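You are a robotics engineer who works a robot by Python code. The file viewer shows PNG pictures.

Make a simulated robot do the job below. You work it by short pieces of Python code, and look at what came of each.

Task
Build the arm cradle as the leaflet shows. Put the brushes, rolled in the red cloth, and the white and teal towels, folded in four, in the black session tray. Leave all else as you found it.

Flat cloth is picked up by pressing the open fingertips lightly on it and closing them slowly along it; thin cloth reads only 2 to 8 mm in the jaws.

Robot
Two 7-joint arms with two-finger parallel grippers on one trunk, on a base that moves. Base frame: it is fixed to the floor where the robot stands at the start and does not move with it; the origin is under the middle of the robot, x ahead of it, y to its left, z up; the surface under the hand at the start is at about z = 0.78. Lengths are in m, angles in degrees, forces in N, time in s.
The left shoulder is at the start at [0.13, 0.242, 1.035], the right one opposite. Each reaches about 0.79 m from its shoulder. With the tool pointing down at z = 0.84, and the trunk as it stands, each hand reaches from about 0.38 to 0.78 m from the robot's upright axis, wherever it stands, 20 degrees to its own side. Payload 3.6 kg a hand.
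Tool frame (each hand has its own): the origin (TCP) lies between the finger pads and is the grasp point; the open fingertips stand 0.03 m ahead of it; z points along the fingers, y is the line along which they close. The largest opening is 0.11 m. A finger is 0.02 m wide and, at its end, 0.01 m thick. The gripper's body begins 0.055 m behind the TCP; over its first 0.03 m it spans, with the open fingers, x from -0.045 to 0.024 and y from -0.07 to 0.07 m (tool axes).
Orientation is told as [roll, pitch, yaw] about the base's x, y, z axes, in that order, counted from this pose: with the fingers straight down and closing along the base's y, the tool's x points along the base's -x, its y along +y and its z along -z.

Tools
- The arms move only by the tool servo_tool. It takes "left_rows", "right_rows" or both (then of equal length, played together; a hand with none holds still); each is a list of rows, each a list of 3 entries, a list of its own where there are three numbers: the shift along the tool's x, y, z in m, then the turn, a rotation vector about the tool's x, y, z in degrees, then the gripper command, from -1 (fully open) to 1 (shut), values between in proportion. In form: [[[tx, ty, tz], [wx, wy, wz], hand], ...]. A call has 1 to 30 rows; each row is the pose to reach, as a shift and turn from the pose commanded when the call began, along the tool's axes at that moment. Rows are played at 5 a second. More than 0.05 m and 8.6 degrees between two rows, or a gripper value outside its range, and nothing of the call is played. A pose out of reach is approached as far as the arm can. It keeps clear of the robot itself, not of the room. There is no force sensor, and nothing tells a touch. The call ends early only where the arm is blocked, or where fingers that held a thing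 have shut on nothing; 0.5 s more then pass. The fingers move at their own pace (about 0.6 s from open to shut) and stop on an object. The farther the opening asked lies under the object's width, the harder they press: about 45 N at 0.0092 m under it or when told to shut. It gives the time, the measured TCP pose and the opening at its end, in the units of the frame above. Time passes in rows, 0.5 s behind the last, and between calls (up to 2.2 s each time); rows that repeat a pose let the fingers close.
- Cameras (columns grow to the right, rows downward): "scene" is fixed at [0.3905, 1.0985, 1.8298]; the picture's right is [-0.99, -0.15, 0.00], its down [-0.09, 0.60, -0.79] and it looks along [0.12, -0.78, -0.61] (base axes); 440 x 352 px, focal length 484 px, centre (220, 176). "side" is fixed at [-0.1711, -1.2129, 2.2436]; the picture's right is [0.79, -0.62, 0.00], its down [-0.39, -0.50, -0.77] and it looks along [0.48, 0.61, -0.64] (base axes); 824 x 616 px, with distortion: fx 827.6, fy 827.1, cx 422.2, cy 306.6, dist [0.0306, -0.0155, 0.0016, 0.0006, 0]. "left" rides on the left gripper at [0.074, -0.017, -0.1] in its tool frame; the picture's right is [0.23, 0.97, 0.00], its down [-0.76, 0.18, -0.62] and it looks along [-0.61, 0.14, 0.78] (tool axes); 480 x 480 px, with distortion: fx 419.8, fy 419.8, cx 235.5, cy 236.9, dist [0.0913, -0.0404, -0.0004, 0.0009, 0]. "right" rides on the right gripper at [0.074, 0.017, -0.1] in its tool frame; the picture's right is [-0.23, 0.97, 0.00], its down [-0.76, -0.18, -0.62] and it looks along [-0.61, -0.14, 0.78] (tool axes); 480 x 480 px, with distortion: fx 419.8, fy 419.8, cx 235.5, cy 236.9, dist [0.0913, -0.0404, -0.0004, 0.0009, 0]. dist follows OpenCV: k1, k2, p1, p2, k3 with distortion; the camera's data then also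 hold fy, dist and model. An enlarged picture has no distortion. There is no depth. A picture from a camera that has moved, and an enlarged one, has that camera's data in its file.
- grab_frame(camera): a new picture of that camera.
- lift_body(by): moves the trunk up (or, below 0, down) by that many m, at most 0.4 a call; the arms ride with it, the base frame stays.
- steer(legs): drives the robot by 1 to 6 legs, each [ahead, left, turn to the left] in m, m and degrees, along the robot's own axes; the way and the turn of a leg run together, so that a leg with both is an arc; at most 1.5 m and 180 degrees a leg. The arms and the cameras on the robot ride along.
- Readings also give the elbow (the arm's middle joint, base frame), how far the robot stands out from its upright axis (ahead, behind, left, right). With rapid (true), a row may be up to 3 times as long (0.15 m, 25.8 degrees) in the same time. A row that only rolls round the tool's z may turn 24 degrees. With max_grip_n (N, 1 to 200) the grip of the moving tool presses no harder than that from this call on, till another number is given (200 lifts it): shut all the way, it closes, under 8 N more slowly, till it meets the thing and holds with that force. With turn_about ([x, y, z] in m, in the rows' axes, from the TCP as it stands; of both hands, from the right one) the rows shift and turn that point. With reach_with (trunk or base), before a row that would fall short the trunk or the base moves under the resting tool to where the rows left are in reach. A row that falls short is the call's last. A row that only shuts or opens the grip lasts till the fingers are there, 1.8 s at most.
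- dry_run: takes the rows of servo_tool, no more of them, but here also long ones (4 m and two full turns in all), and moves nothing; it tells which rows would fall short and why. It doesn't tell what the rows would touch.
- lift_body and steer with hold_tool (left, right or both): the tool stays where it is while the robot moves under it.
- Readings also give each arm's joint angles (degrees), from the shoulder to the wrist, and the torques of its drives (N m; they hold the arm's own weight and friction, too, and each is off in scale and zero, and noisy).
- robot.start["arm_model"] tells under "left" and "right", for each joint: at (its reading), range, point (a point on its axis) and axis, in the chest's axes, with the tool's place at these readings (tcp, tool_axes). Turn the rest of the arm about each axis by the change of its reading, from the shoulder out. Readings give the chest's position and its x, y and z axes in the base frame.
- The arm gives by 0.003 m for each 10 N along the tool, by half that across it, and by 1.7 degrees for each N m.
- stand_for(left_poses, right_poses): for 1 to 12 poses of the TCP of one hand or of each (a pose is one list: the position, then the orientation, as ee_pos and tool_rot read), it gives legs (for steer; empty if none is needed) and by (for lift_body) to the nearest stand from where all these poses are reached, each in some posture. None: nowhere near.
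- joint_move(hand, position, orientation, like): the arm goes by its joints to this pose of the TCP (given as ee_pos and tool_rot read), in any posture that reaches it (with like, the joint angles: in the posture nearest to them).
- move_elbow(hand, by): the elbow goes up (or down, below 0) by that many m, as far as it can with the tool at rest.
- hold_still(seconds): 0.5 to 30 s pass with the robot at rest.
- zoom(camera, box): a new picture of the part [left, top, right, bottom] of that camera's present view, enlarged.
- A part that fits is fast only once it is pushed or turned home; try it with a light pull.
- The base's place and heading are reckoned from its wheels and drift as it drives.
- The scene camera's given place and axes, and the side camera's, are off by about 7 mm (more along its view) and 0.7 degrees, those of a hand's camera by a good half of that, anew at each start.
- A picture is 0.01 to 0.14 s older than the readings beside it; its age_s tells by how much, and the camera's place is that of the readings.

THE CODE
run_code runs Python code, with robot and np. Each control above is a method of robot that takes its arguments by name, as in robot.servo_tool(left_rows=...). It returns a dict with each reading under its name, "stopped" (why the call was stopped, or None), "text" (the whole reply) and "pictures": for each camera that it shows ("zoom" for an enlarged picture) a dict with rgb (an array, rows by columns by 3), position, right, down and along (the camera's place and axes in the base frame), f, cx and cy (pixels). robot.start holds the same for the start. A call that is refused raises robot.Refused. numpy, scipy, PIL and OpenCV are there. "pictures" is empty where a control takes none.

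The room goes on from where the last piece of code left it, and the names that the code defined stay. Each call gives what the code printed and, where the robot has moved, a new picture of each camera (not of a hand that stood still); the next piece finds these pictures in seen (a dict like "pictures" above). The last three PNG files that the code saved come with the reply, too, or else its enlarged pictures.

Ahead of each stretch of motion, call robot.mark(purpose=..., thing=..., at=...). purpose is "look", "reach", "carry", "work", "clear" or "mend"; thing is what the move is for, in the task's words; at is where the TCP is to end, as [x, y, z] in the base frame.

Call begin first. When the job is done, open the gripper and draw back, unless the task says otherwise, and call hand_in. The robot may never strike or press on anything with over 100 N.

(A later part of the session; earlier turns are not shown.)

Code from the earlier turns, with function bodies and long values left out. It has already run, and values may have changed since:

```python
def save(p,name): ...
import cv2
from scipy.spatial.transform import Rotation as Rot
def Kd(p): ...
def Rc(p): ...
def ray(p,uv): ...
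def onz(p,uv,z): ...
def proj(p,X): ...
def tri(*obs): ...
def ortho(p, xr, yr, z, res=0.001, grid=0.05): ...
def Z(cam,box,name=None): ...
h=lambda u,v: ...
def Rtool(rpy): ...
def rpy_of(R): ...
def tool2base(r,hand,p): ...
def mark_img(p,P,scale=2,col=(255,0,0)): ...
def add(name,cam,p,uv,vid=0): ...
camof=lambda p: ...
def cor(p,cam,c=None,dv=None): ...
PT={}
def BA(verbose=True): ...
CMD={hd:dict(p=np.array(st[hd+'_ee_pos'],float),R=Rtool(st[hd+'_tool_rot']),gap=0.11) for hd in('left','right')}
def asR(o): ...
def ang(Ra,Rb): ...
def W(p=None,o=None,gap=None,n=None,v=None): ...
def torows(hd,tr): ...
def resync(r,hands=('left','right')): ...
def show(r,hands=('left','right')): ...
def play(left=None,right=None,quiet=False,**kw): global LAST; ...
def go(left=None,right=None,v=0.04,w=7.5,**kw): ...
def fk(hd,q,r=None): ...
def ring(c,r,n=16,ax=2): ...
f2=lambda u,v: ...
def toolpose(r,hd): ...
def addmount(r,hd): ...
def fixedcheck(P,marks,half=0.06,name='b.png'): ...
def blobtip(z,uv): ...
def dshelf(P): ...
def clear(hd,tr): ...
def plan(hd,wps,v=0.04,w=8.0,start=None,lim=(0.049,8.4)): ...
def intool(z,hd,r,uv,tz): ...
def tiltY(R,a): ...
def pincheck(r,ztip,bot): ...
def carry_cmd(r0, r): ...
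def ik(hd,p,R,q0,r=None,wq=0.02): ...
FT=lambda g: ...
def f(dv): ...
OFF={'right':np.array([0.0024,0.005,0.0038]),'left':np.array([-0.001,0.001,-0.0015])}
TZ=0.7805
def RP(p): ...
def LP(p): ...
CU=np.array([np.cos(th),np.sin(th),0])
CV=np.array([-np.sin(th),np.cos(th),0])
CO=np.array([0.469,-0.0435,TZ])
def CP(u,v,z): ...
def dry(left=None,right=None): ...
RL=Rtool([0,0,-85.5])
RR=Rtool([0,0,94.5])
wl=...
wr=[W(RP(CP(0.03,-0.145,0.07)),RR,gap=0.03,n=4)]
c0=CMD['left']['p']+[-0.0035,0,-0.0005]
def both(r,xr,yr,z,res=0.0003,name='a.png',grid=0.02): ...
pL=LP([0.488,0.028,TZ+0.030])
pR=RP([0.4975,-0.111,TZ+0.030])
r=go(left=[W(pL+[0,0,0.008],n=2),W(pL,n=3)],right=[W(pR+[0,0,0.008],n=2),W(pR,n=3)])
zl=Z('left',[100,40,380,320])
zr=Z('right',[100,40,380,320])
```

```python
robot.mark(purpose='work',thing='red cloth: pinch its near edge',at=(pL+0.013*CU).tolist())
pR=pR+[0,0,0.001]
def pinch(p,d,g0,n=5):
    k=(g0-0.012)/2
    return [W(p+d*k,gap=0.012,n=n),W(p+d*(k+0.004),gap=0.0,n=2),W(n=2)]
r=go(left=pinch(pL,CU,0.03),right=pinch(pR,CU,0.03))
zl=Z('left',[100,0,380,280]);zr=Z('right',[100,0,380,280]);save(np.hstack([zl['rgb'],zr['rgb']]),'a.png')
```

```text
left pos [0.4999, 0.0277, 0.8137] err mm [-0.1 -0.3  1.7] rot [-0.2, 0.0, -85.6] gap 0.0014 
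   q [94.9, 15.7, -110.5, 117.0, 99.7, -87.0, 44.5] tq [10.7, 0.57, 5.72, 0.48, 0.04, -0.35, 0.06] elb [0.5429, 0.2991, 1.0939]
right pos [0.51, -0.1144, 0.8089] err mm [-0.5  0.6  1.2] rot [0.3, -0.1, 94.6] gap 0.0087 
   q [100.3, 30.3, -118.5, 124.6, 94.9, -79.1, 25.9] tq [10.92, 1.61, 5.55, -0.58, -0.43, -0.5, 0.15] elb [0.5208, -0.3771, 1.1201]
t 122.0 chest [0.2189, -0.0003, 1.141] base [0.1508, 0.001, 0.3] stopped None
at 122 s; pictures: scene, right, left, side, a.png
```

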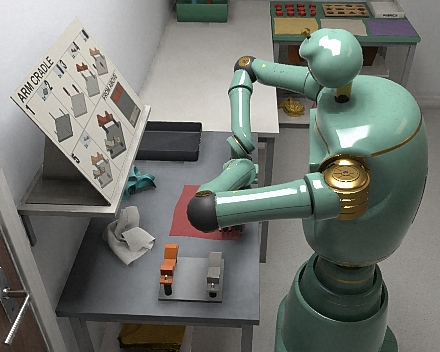

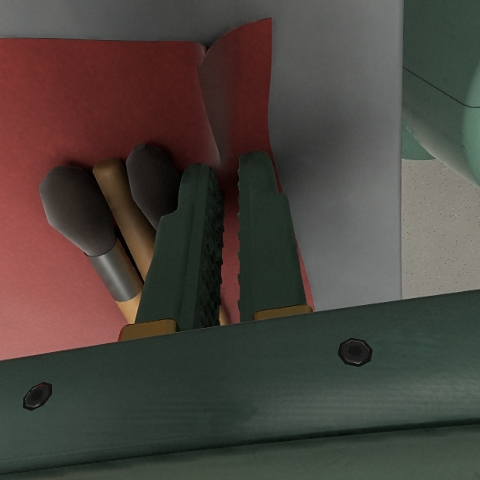

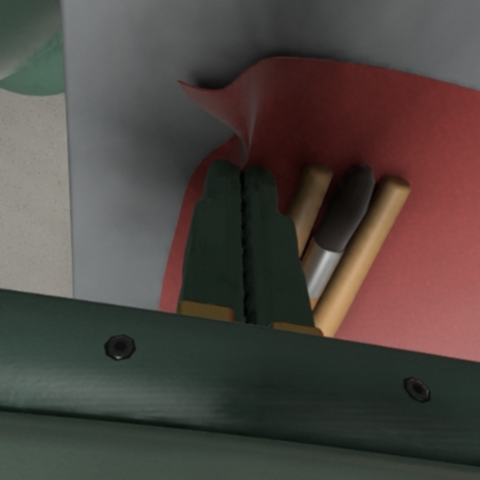

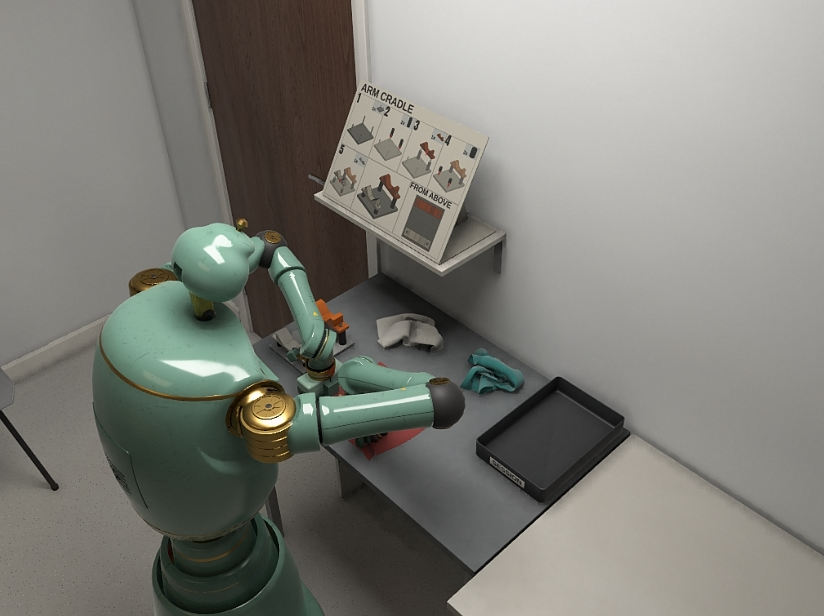

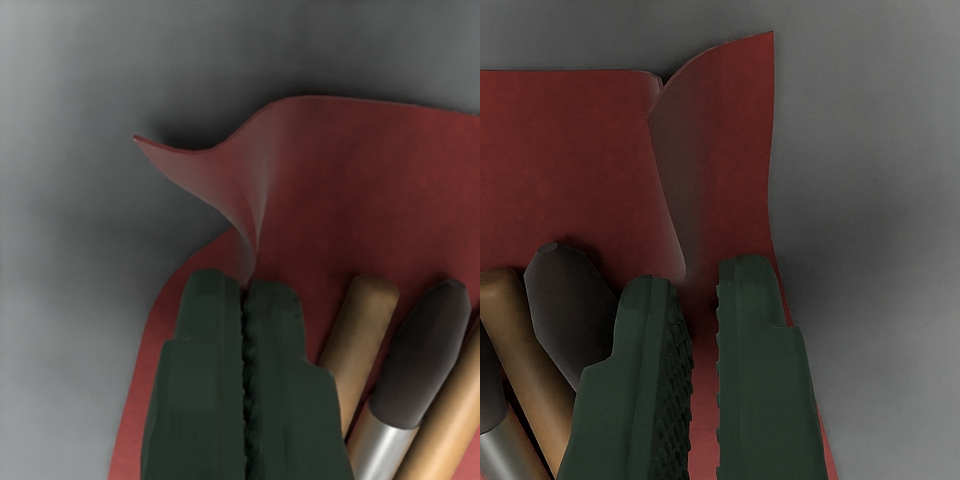

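```python
robot.mark(purpose='work',thing='red cloth: roll its near edge over the brushes',at=LP(CP(0.10,0.07,0.055)).tolist())
cL,cR=CMD['left']['p'].copy(),CMD['right']['p'].copy()
d=0.006*CU+[0,0,0.028]
r=go(left=[W(cL+[0,0,0.008],n=2),W(cL+d,n=3)],right=[W(cR+[0,0,0.008],n=2),W(cR+d,n=3)])
def hz(boxl=(60,0,420,360),boxr=None,name='a.png',s=1.6):
    zl=Z('left',boxl);zr=Z('right',boxr or boxl);save(cv2.resize(np.hstack([zl['rgb'],zr['rgb']]),None,fx=s,fy=s,interpolation=cv2.INTER_CUBIC),name);return zl,zr
zl,zr=hz()
```

```text
left pos [0.5064, 0.0285, 0.8399] err mm [ 0.5  0.  -0.1] rot [-0.3, 0.1, -85.6] gap 0.0014 
   q [98.6, 16.3, -108.8, 118.2, 104.5, -88.1, 44.0] tq [11.92, -0.21, 7.19, 0.14, 0.13, -0.04, 0.09] elb [0.5451, 0.3031, 1.1151]
right pos [0.5171, -0.114, 0.8356] err mm [ 0.7  0.5 -0.1] rot [0.0, -0.1, 94.5] gap 0.0017 
   q [104.2, 31.0, -117.0, 125.9, 99.6, -80.3, 25.2] tq [11.43, 0.08, 7.13, -0.36, -0.2, -0.09, 0.07] elb [0.5201, -0.381, 1.14]
t 123.4 chest [0.2194, -0.0002, 1.1409] base [0.1508, 0.001, 0.3] stopped None
at 124 s; pictures: scene, right, left, side, a.png
```

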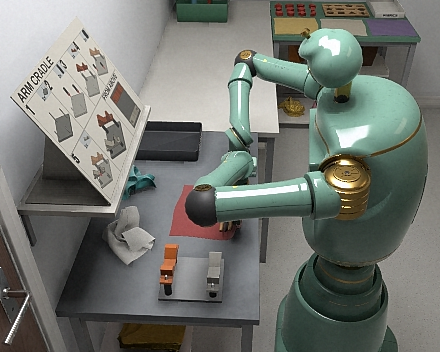

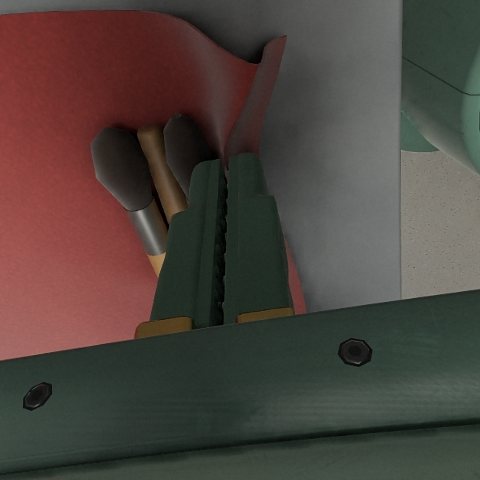

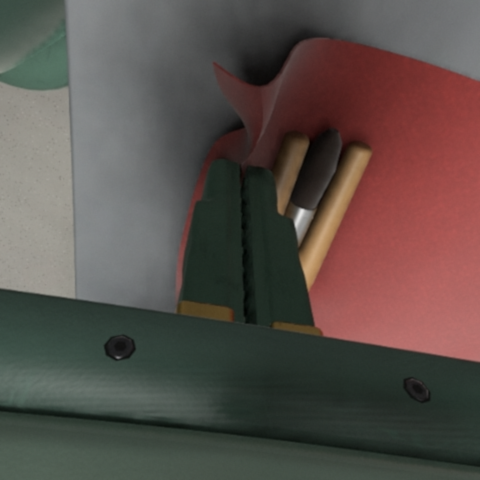

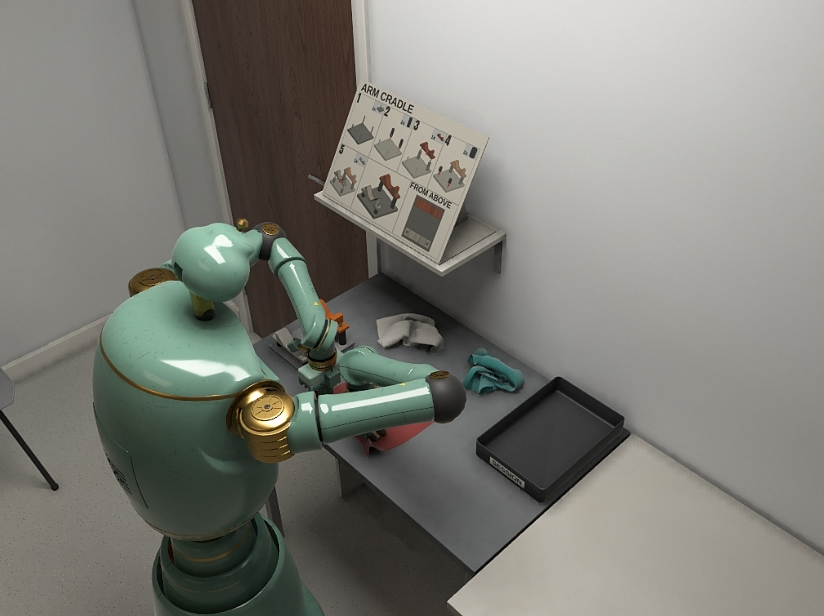

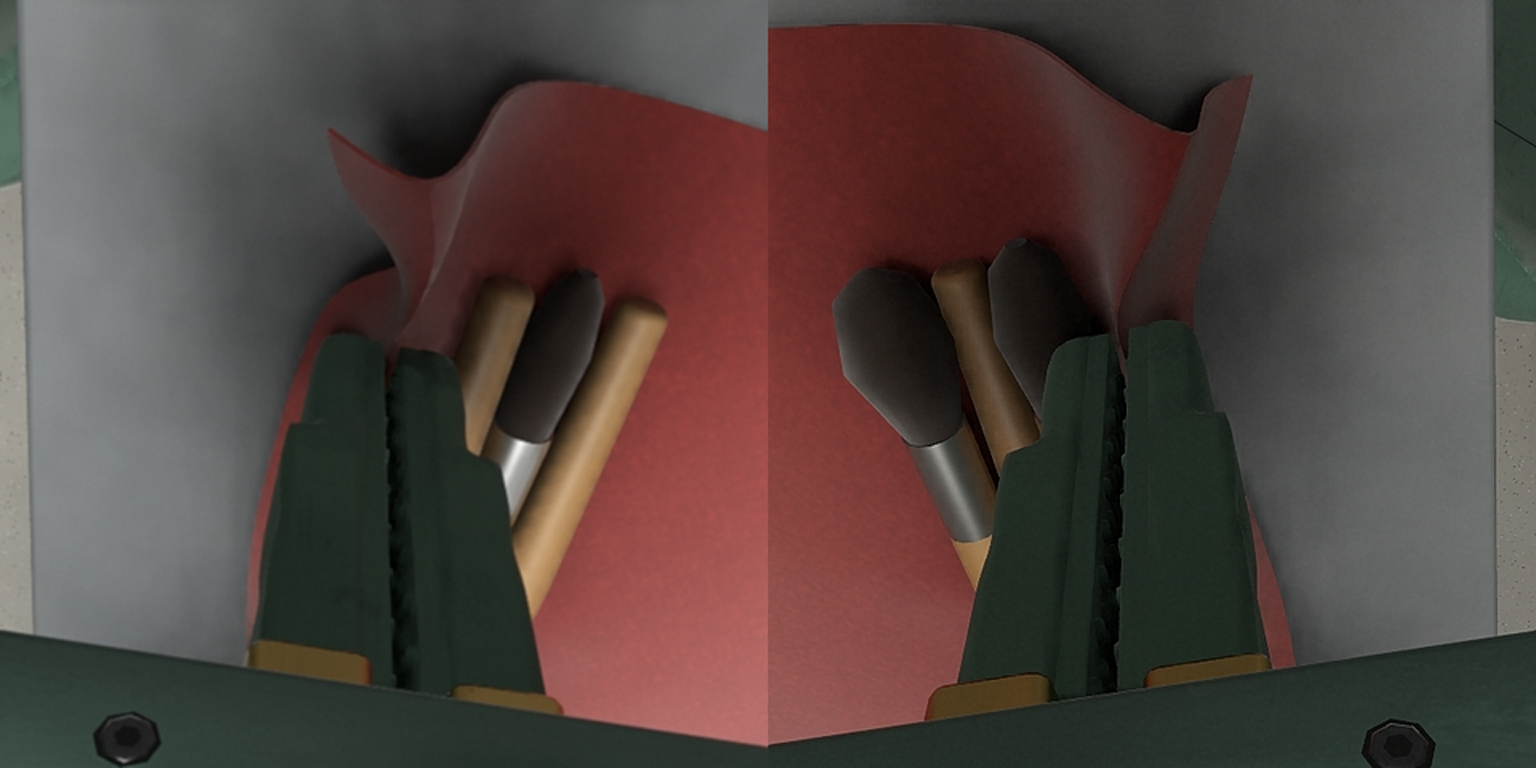

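```python
def tip(hd):
    c=CMD[hd];return c['p']+0.03*c['R'][:,2]+OFF[hd]
def TW(hd,P,R,gap=None,n=None,v=None):
    R=asR(R);return W(np.array(P,float)-0.03*R[:,2]-OFF[hd],R,gap,n,v)
def rotv(R,a,ax=None): return Rot.from_rotvec((CV if ax is None else np.array(ax,float))*np.radians(a)).as_matrix()@asR(R)
def uvz(P): d=np.array(P)-CO;return np.array([d@CU,d@CV,d[2]]).round(4)
print(uvz(tip('left')),uvz(tip('right')))
vL,vR=uvz(tip('left'))[1],uvz(tip('right'))[1]
def two(path):
    return dict(left=[TW('left',CP(u,vL,z),rotv(RL,a),g,n) for u,z,a,g,n in path],right=[TW('right',CP(u+0.001,vR,z),rotv(RR,a),g,n) for u,z,a,g,n in path])
r=go(**two([(0.06,0.033,8,None,3),(0.08,0.034,17,None,3),(0.10,0.032,26,None,3)]))
zl,zr=hz()
```

```text
[0.0436 0.0698 0.028 ] [ 0.0421 -0.0695  0.029 ]
left pos [0.5752, 0.0341, 0.8407] err mm [-0.1  0.1 -0.3] rot [-25.9, -0.1, -85.4] gap 0.0014 
   q [93.5, 15.2, -102.6, 85.4, 139.2, -98.6, 11.5] tq [14.49, -0.26, 7.5, -0.14, 0.39, 0.1, 0.15] elb [0.544, 0.2959, 1.0901]
right pos [0.5885, -0.1082, 0.8354] err mm [ 0.2  0.6 -0.3] rot [25.9, 0.2, 94.6] gap 0.0017 
   q [100.1, 21.6, -113.1, 87.9, 142.2, -96.5, -5.5] tq [14.62, 0.99, 7.87, -0.94, 0.0, -0.01, 0.11] elb [0.5379, -0.332, 1.121]
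t 125.9 chest [0.2194, -0.0004, 1.1408] base [0.1508, 0.001, 0.3] stopped None
at 126 s; pictures: scene, right, left, side, a.png
```

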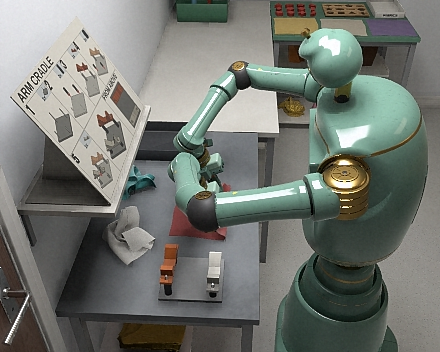

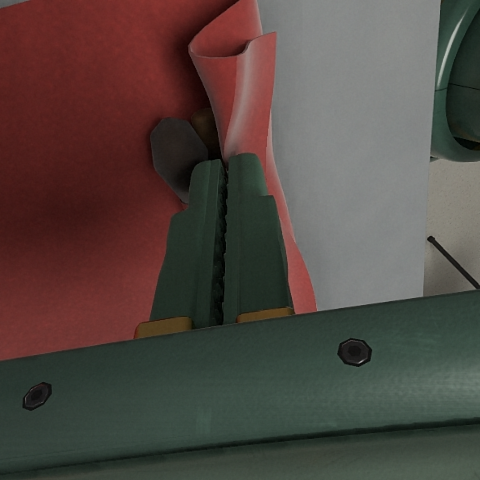

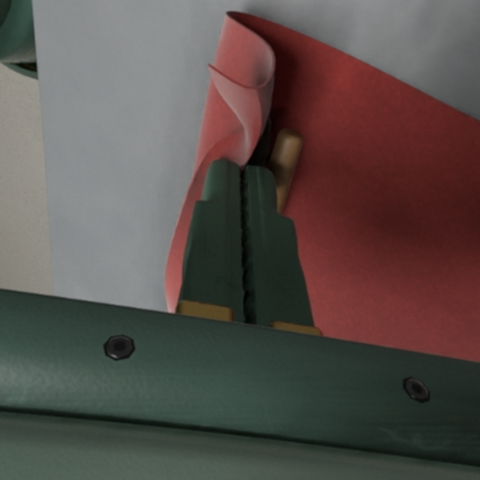

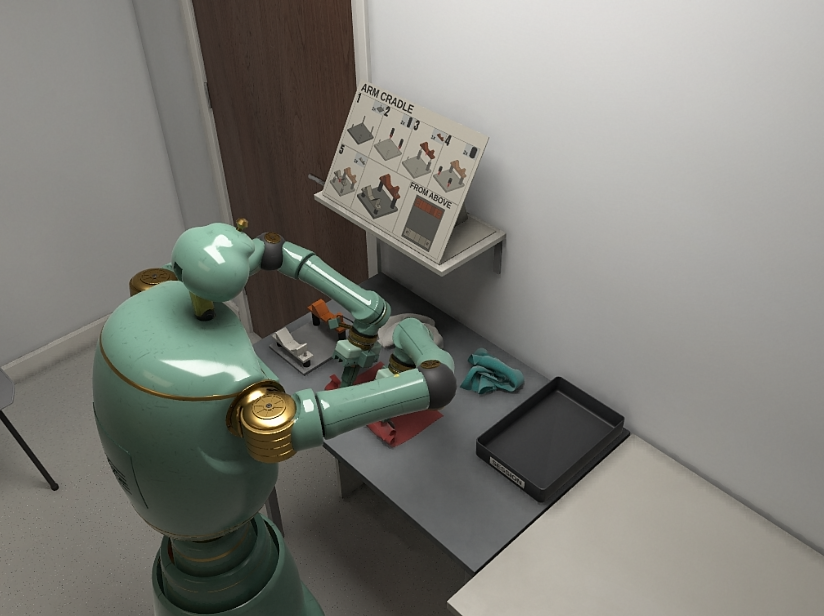

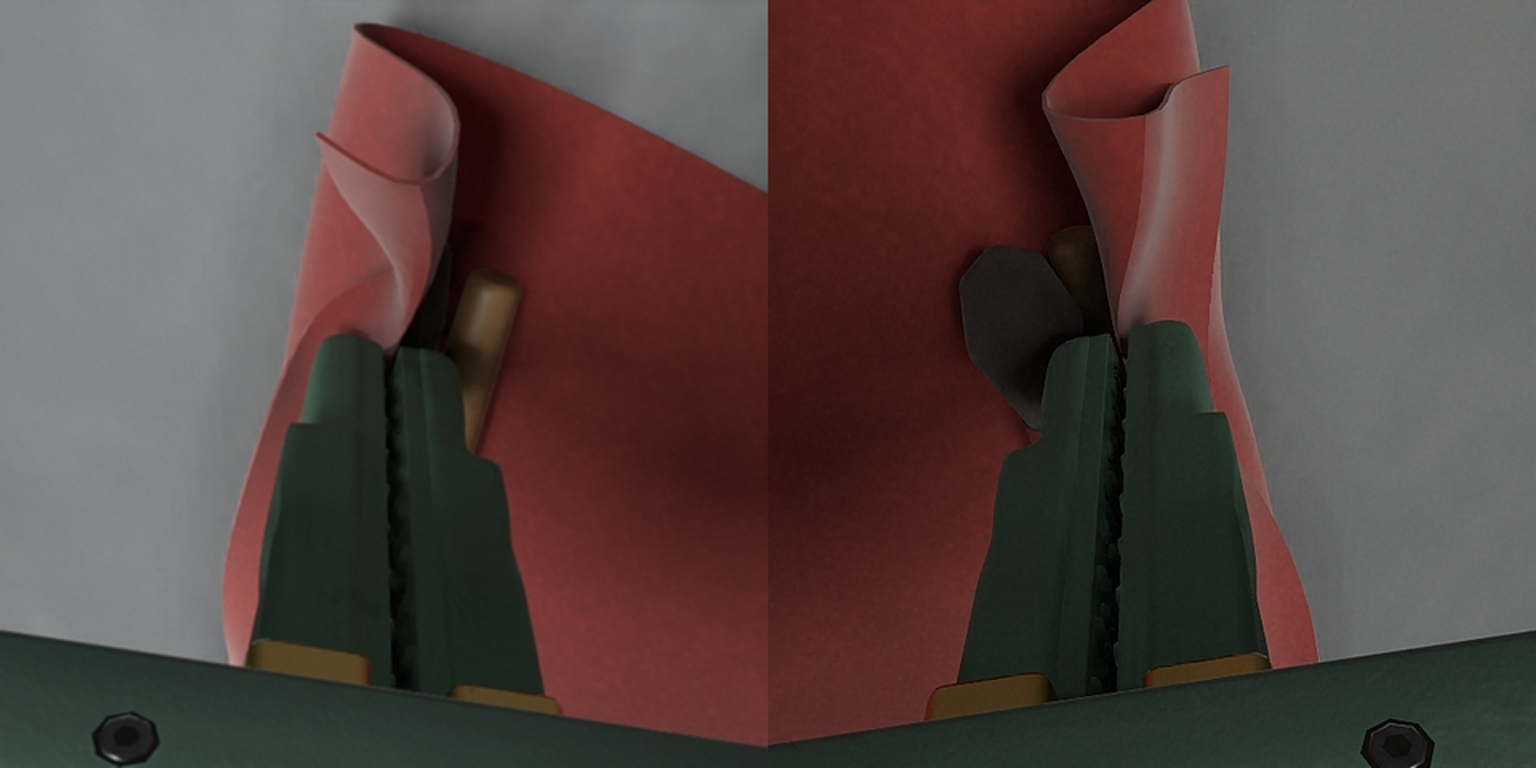

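```python
a=cor(zl,'left',dv=OFF['left']);b=cor(zr,'right',dv=OFF['right']);q=lambda u,v:((u+.5)/1.6-.5,(v+.5)/1.6-.5)
print('far brush end',uvz(onz(a,q(495,285),0.787)),'fold L',uvz(onz(a,q(357,25),0.787)),'head',uvz(onz(b,q(1005-768,270),0.792)),'mid end',uvz(onz(b,q(1075-768,240),0.787)))
fz=fixedcheck(CP(0.14,0,0.02),np.vstack([PT['Rfr'],PT['Rfl']]),half=0.17)
```

```text
far brush end [0.1079 0.0854 0.0065] fold L [0.0713 0.1178 0.0065] head [ 0.1129 -0.0869  0.0115] mid end [ 0.0982 -0.0852  0.0065]
at 126 s; pictures: b.png
```

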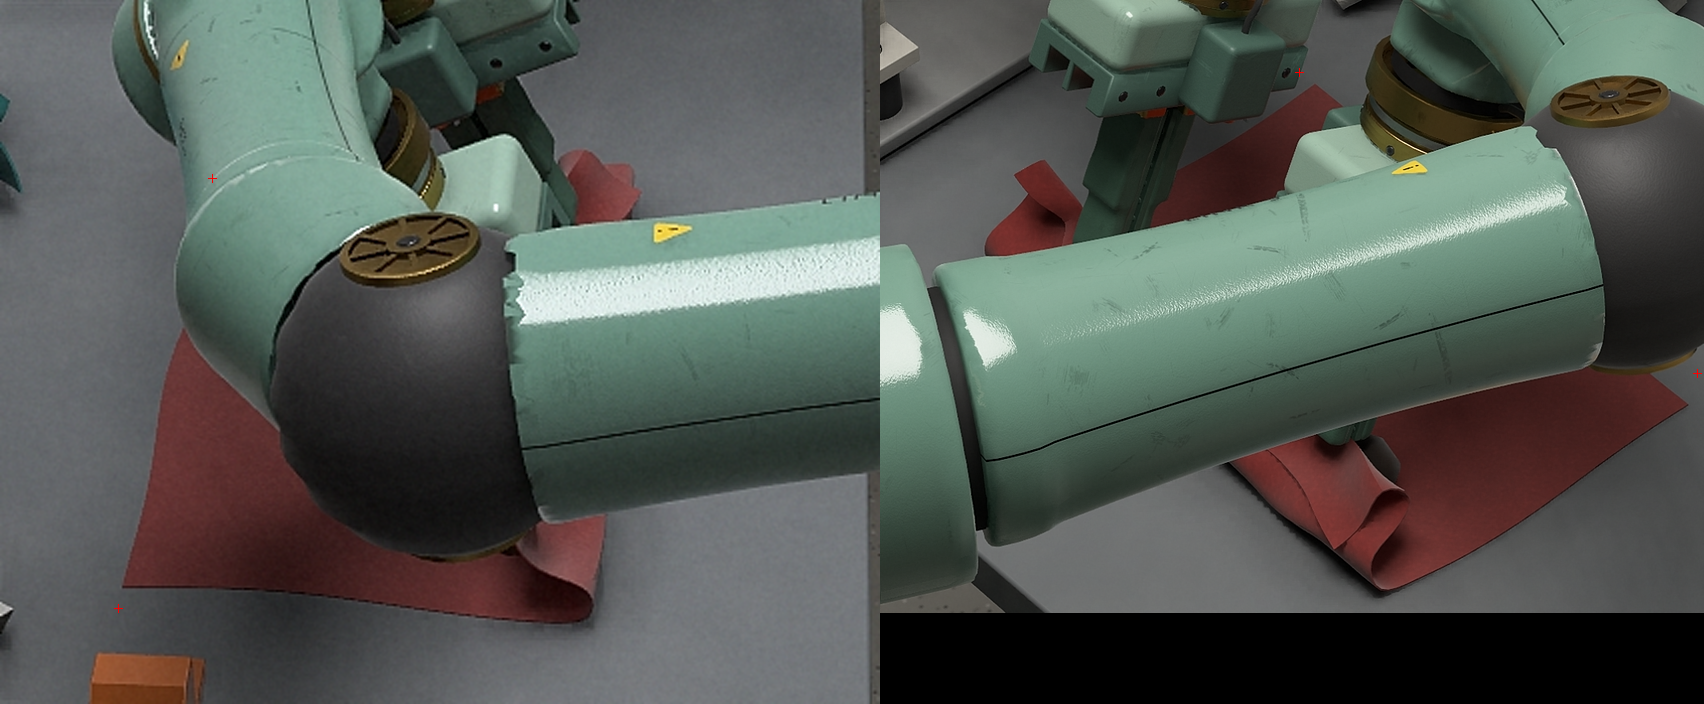

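```python
t=two([(0.112,0.031,37,None,2),(0.124,0.029,48,None,2),(0.124,0.029,48,None,1),(0.125,0.030,48,0.014,1),(0.125,0.030,48,0.014,1),(0.150,0.055,40,0.016,3),(0.165,0.075,24,0.024,2)])
print(clear('left',plan('left',t['left'])));d=dry(**t)
assert 'every row' in d['text']
r=go(**t)
zl,zr=hz((0,0,480,480))
```

```text
[0.09  0.09  0.097 0.109 0.109 0.108 0.108 0.092 0.077 0.062 0.038 0.024]
right hand would fall short: row 2, 3, 4, 5 (row 2: joint 5 at its end (1 is at the shoulder); short by 0.004 m and 3.0 degrees; another posture of the arm reaches the last pose; with reach_with the robot looks for a place from which the rows are in reach)
Traceback (most recent call last):
  File "code66", line 4, in <module>
    assert 'every row' in d['text']
           ^^^^^^^^^^^^^^^^^^^^^^^^
AssertionError
at 126 s; pictures: scene, side
```

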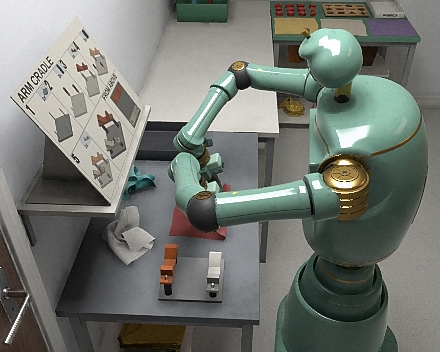

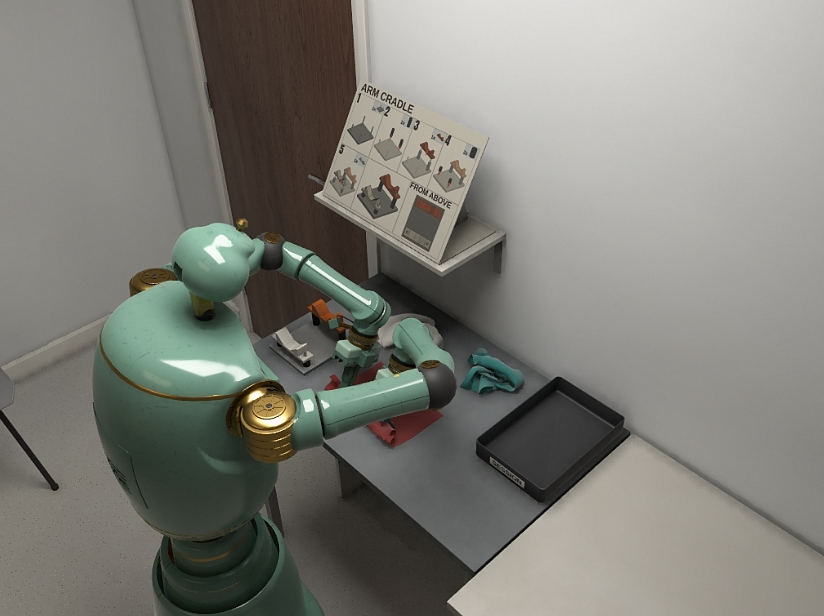

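```python
t=two([(0.112,0.031,33,None,2),(0.124,0.028,39,None,2),(0.124,0.028,39,None,1),(0.125,0.030,39,0.014,1),(0.125,0.030,39,0.014,1),(0.150,0.052,31,0.016,3),(0.168,0.062,15,0.024,2)])
print(clear('left',plan('left',t['left'])));d=dry(**t)
assert 'every row' in d['text']
r=go(**t)
zl,zr=hz((0,0,480,480))
```

```text
[0.091 0.087 0.088 0.091 0.091 0.089 0.089 0.076 0.063 0.051 0.043 0.046]
every row is in reach
left pos [0.6385, 0.0392, 0.8731] err mm [0.8 0.3 0.1] rot [-14.9, 0.1, -85.4] gap 0.0235 
   q [97.2, 14.2, -99.3, 80.2, 133.8, -101.9, 10.7] tq [15.07, -0.45, 7.56, -1.01, 0.37, -0.06, 0.05] elb [0.547, 0.2901, 1.112]
right pos [0.6514, -0.1039, 0.8674] err mm [ 0.7  0.  -0.3] rot [15.0, -0.2, 94.6] gap 0.0244 
   q [102.0, 21.0, -107.4, 82.5, 135.8, -98.1, -6.6] tq [14.93, 0.16, 7.96, -1.74, -0.01, -0.09, 0.11] elb [0.54, -0.328, 1.1329]
t 129.1 chest [0.2195, -0.0004, 1.1405] base [0.1508, 0.001, 0.3] stopped None
at 129 s; pictures: scene, right, left, side, a.png
```

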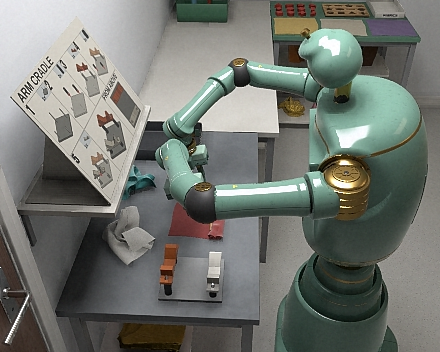

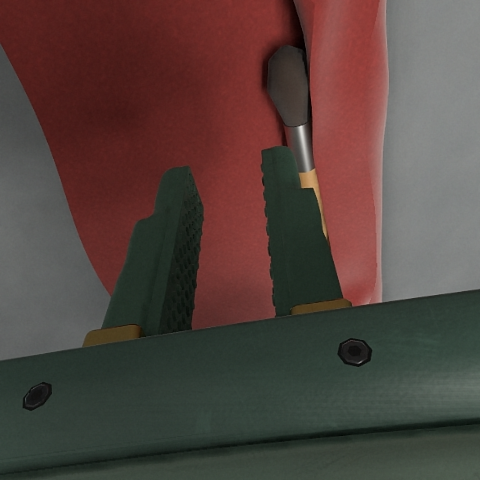

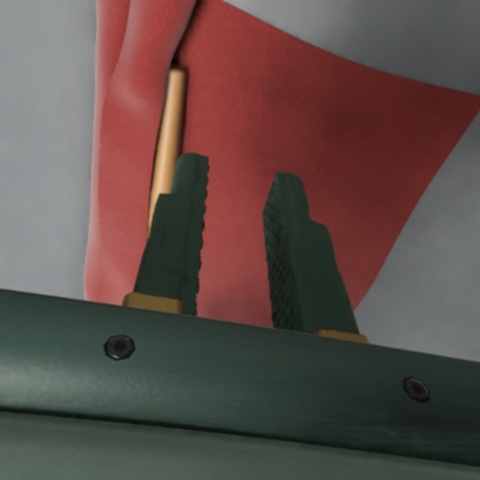

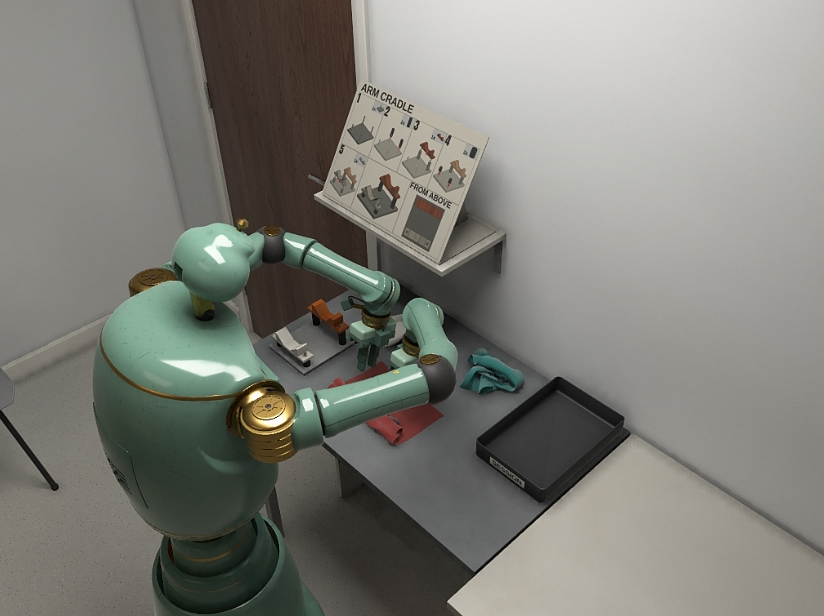

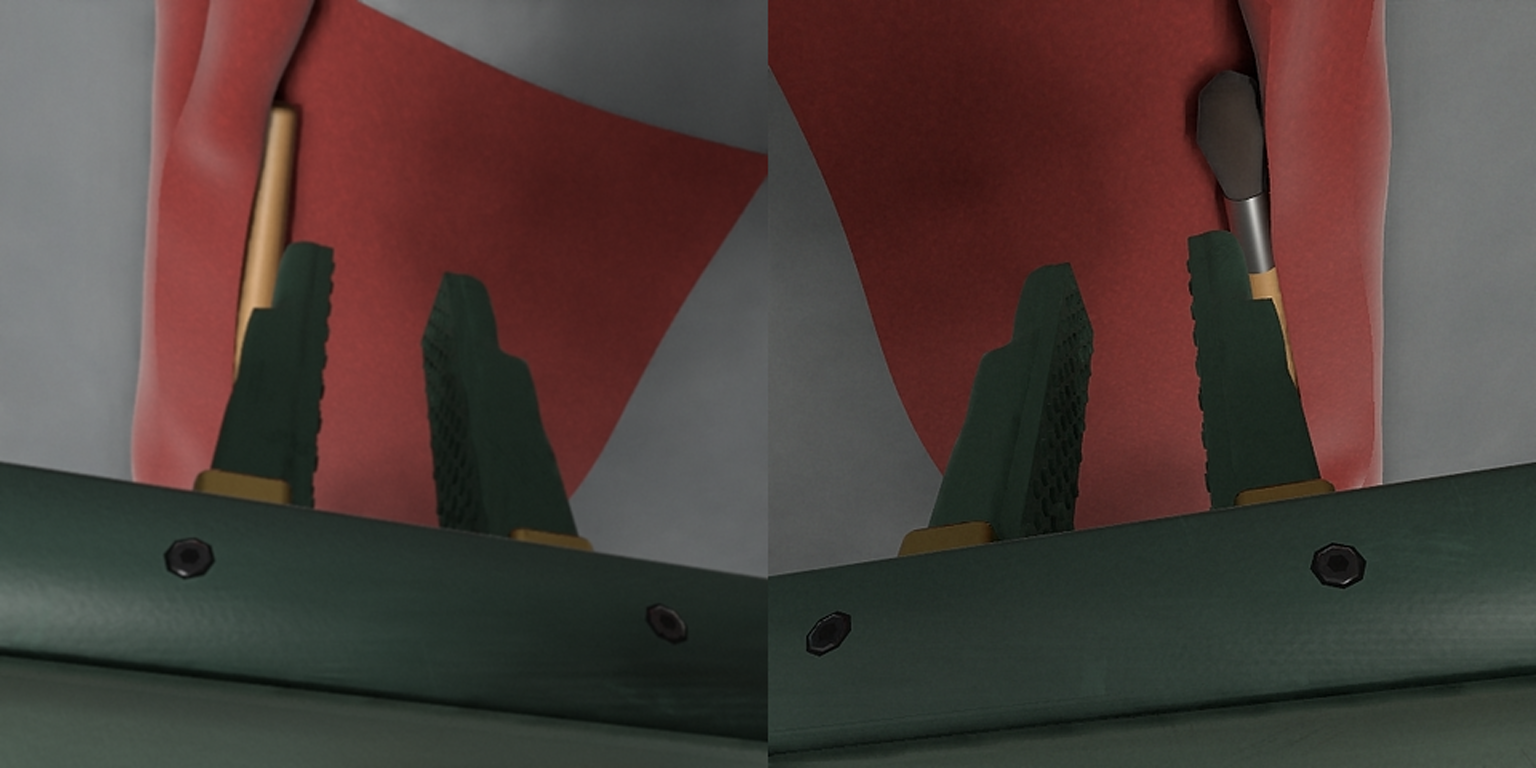

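```python
zl,zr=both(r,(0.52,0.74),(-0.20,0.12),0.795,0.0004)
z1=Z('side',[345,395,435,462]);z2=Z('scene',[180,205,245,257])
save(np.hstack([z1['rgb'],cv2.resize(z2['rgb'],(766,z1['rgb'].shape[0]),interpolation=cv2.INTER_CUBIC)]),'b.png')
```

```text
at 129 s; pictures: a.png, b.png
```

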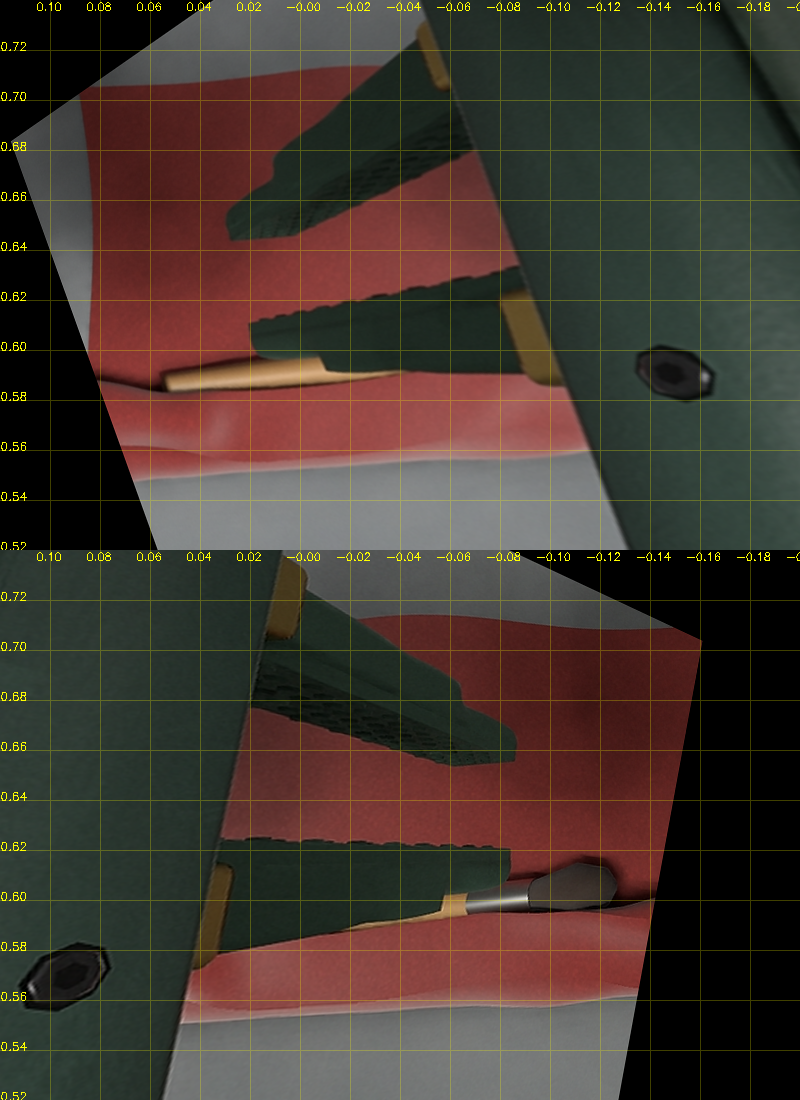

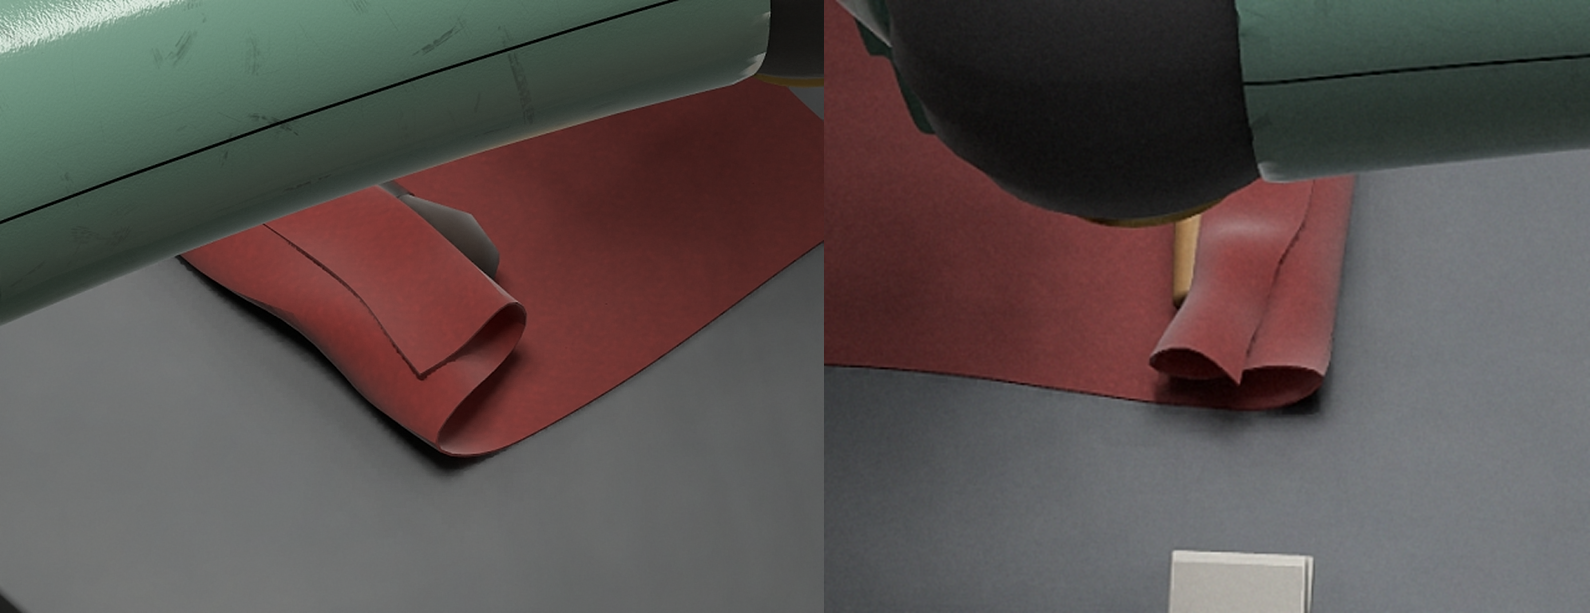

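```python
zq=Z('right',[220,0,440,220]);c=cor(zq,'right',dv=OFF['right']);s1=cor(z1,'side')
im=cv2.convertScaleAbs(cv2.resize(zq['rgb'],None,fx=2,fy=2,interpolation=cv2.INTER_CUBIC),alpha=1.6)
for uv,col in(((421,378),(0,255,0)),((362,307),(0,255,255)),((268,226),(255,255,0)),((400,198),(0,0,255)),((478,265),(255,0,255))):
    for z in np.arange(0.785,0.8151,0.005):
        u,v=proj(c,onz(s1,uv,z))[0]*2+.5
        cv2.circle(im,(int(u),int(v)),2,col,-1);cv2.putText(im,'%d'%round(z*1000-780),(int(u)+3,int(v)-3),0,0.4,col,1)
    print(uvz(onz(s1,uv,0.8)))
save(im,'a.png')
```

```text
[ 0.0882 -0.1112  0.0195]
[ 0.0932 -0.0828  0.0195]
[ 0.0939 -0.045   0.0195]
[ 0.1251 -0.0611  0.0195]
[ 0.1242 -0.0924  0.0195]
at 129 s; pictures: a.png
```

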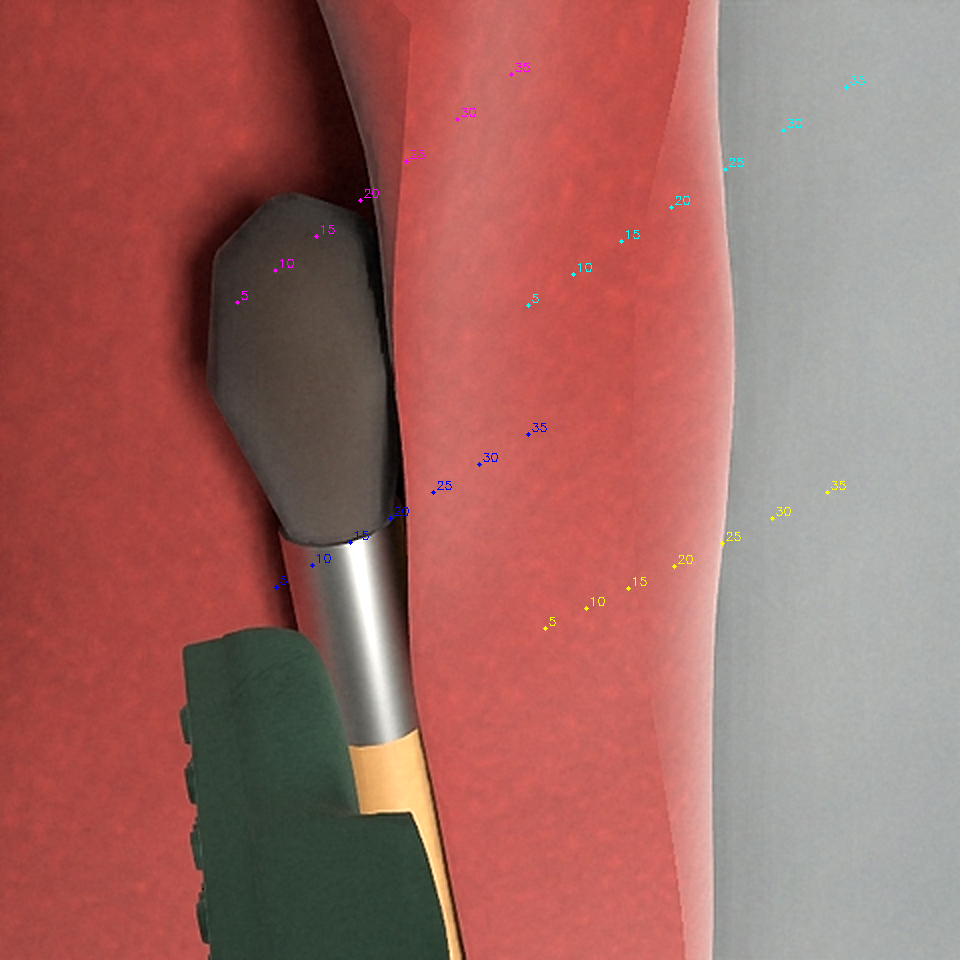

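```python
OFF['right']=np.array([0.0,0.005,0.0033])
vL,vR=0.08,-0.04
robot.mark(purpose='mend',thing='red cloth: stroke the doubled hem forward over the brushes',at=LP(CP(0.16,vL,0.05)).tolist())
t=two([(0.12,0.055,4,0.0,3),(0.100,0.036,0,0.0,2),(0.100,0.0205,0,0.0,3),(0.135,0.0205,0,0.0,6),(0.165,0.018,0,0.0,4),(0.18,0.04,0,0.0,2)])
d=dry(**t)
assert 'every row' in d['text']
r=go(**t)
zl,zr=hz((0,0,480,480))
z1=Z('side',[345,395,435,462]);z2=Z('scene',[180,205,245,257])
save(np.hstack([z1['rgb'],cv2.resize(z2['rgb'],(766,z1['rgb'].shape[0]),interpolation=cv2.INTER_CUBIC)]),'b.png')
```

```text
every row is in reach
left pos [0.6419, 0.0496, 0.8511] err mm [ 0.7  0.2 -0.9] rot [-0.2, -0.1, -85.4] gap 0.0 
   q [95.7, 18.7, -100.4, 92.7, 112.4, -93.4, 17.6] tq [15.09, 0.4, 8.21, 0.1, 0.18, -0.11, 0.13] elb [0.541, 0.314, 1.103]
right pos [0.6532, -0.0741, 0.8468] err mm [ 0.6  0.1 -0.4] rot [0.1, 0.1, 94.7] gap 0.0 
   q [99.7, 20.8, -106.4, 92.3, 113.5, -87.1, 2.7] tq [14.81, 0.17, 8.28, -0.99, -0.27, -0.04, 0.14] elb [0.5401, -0.3269, 1.1221]
t 133.4 chest [0.2197, -0.0005, 1.1405] base [0.1508, 0.001, 0.3] stopped None
at 133 s; pictures: scene, right, left, side, a.png, b.png
```

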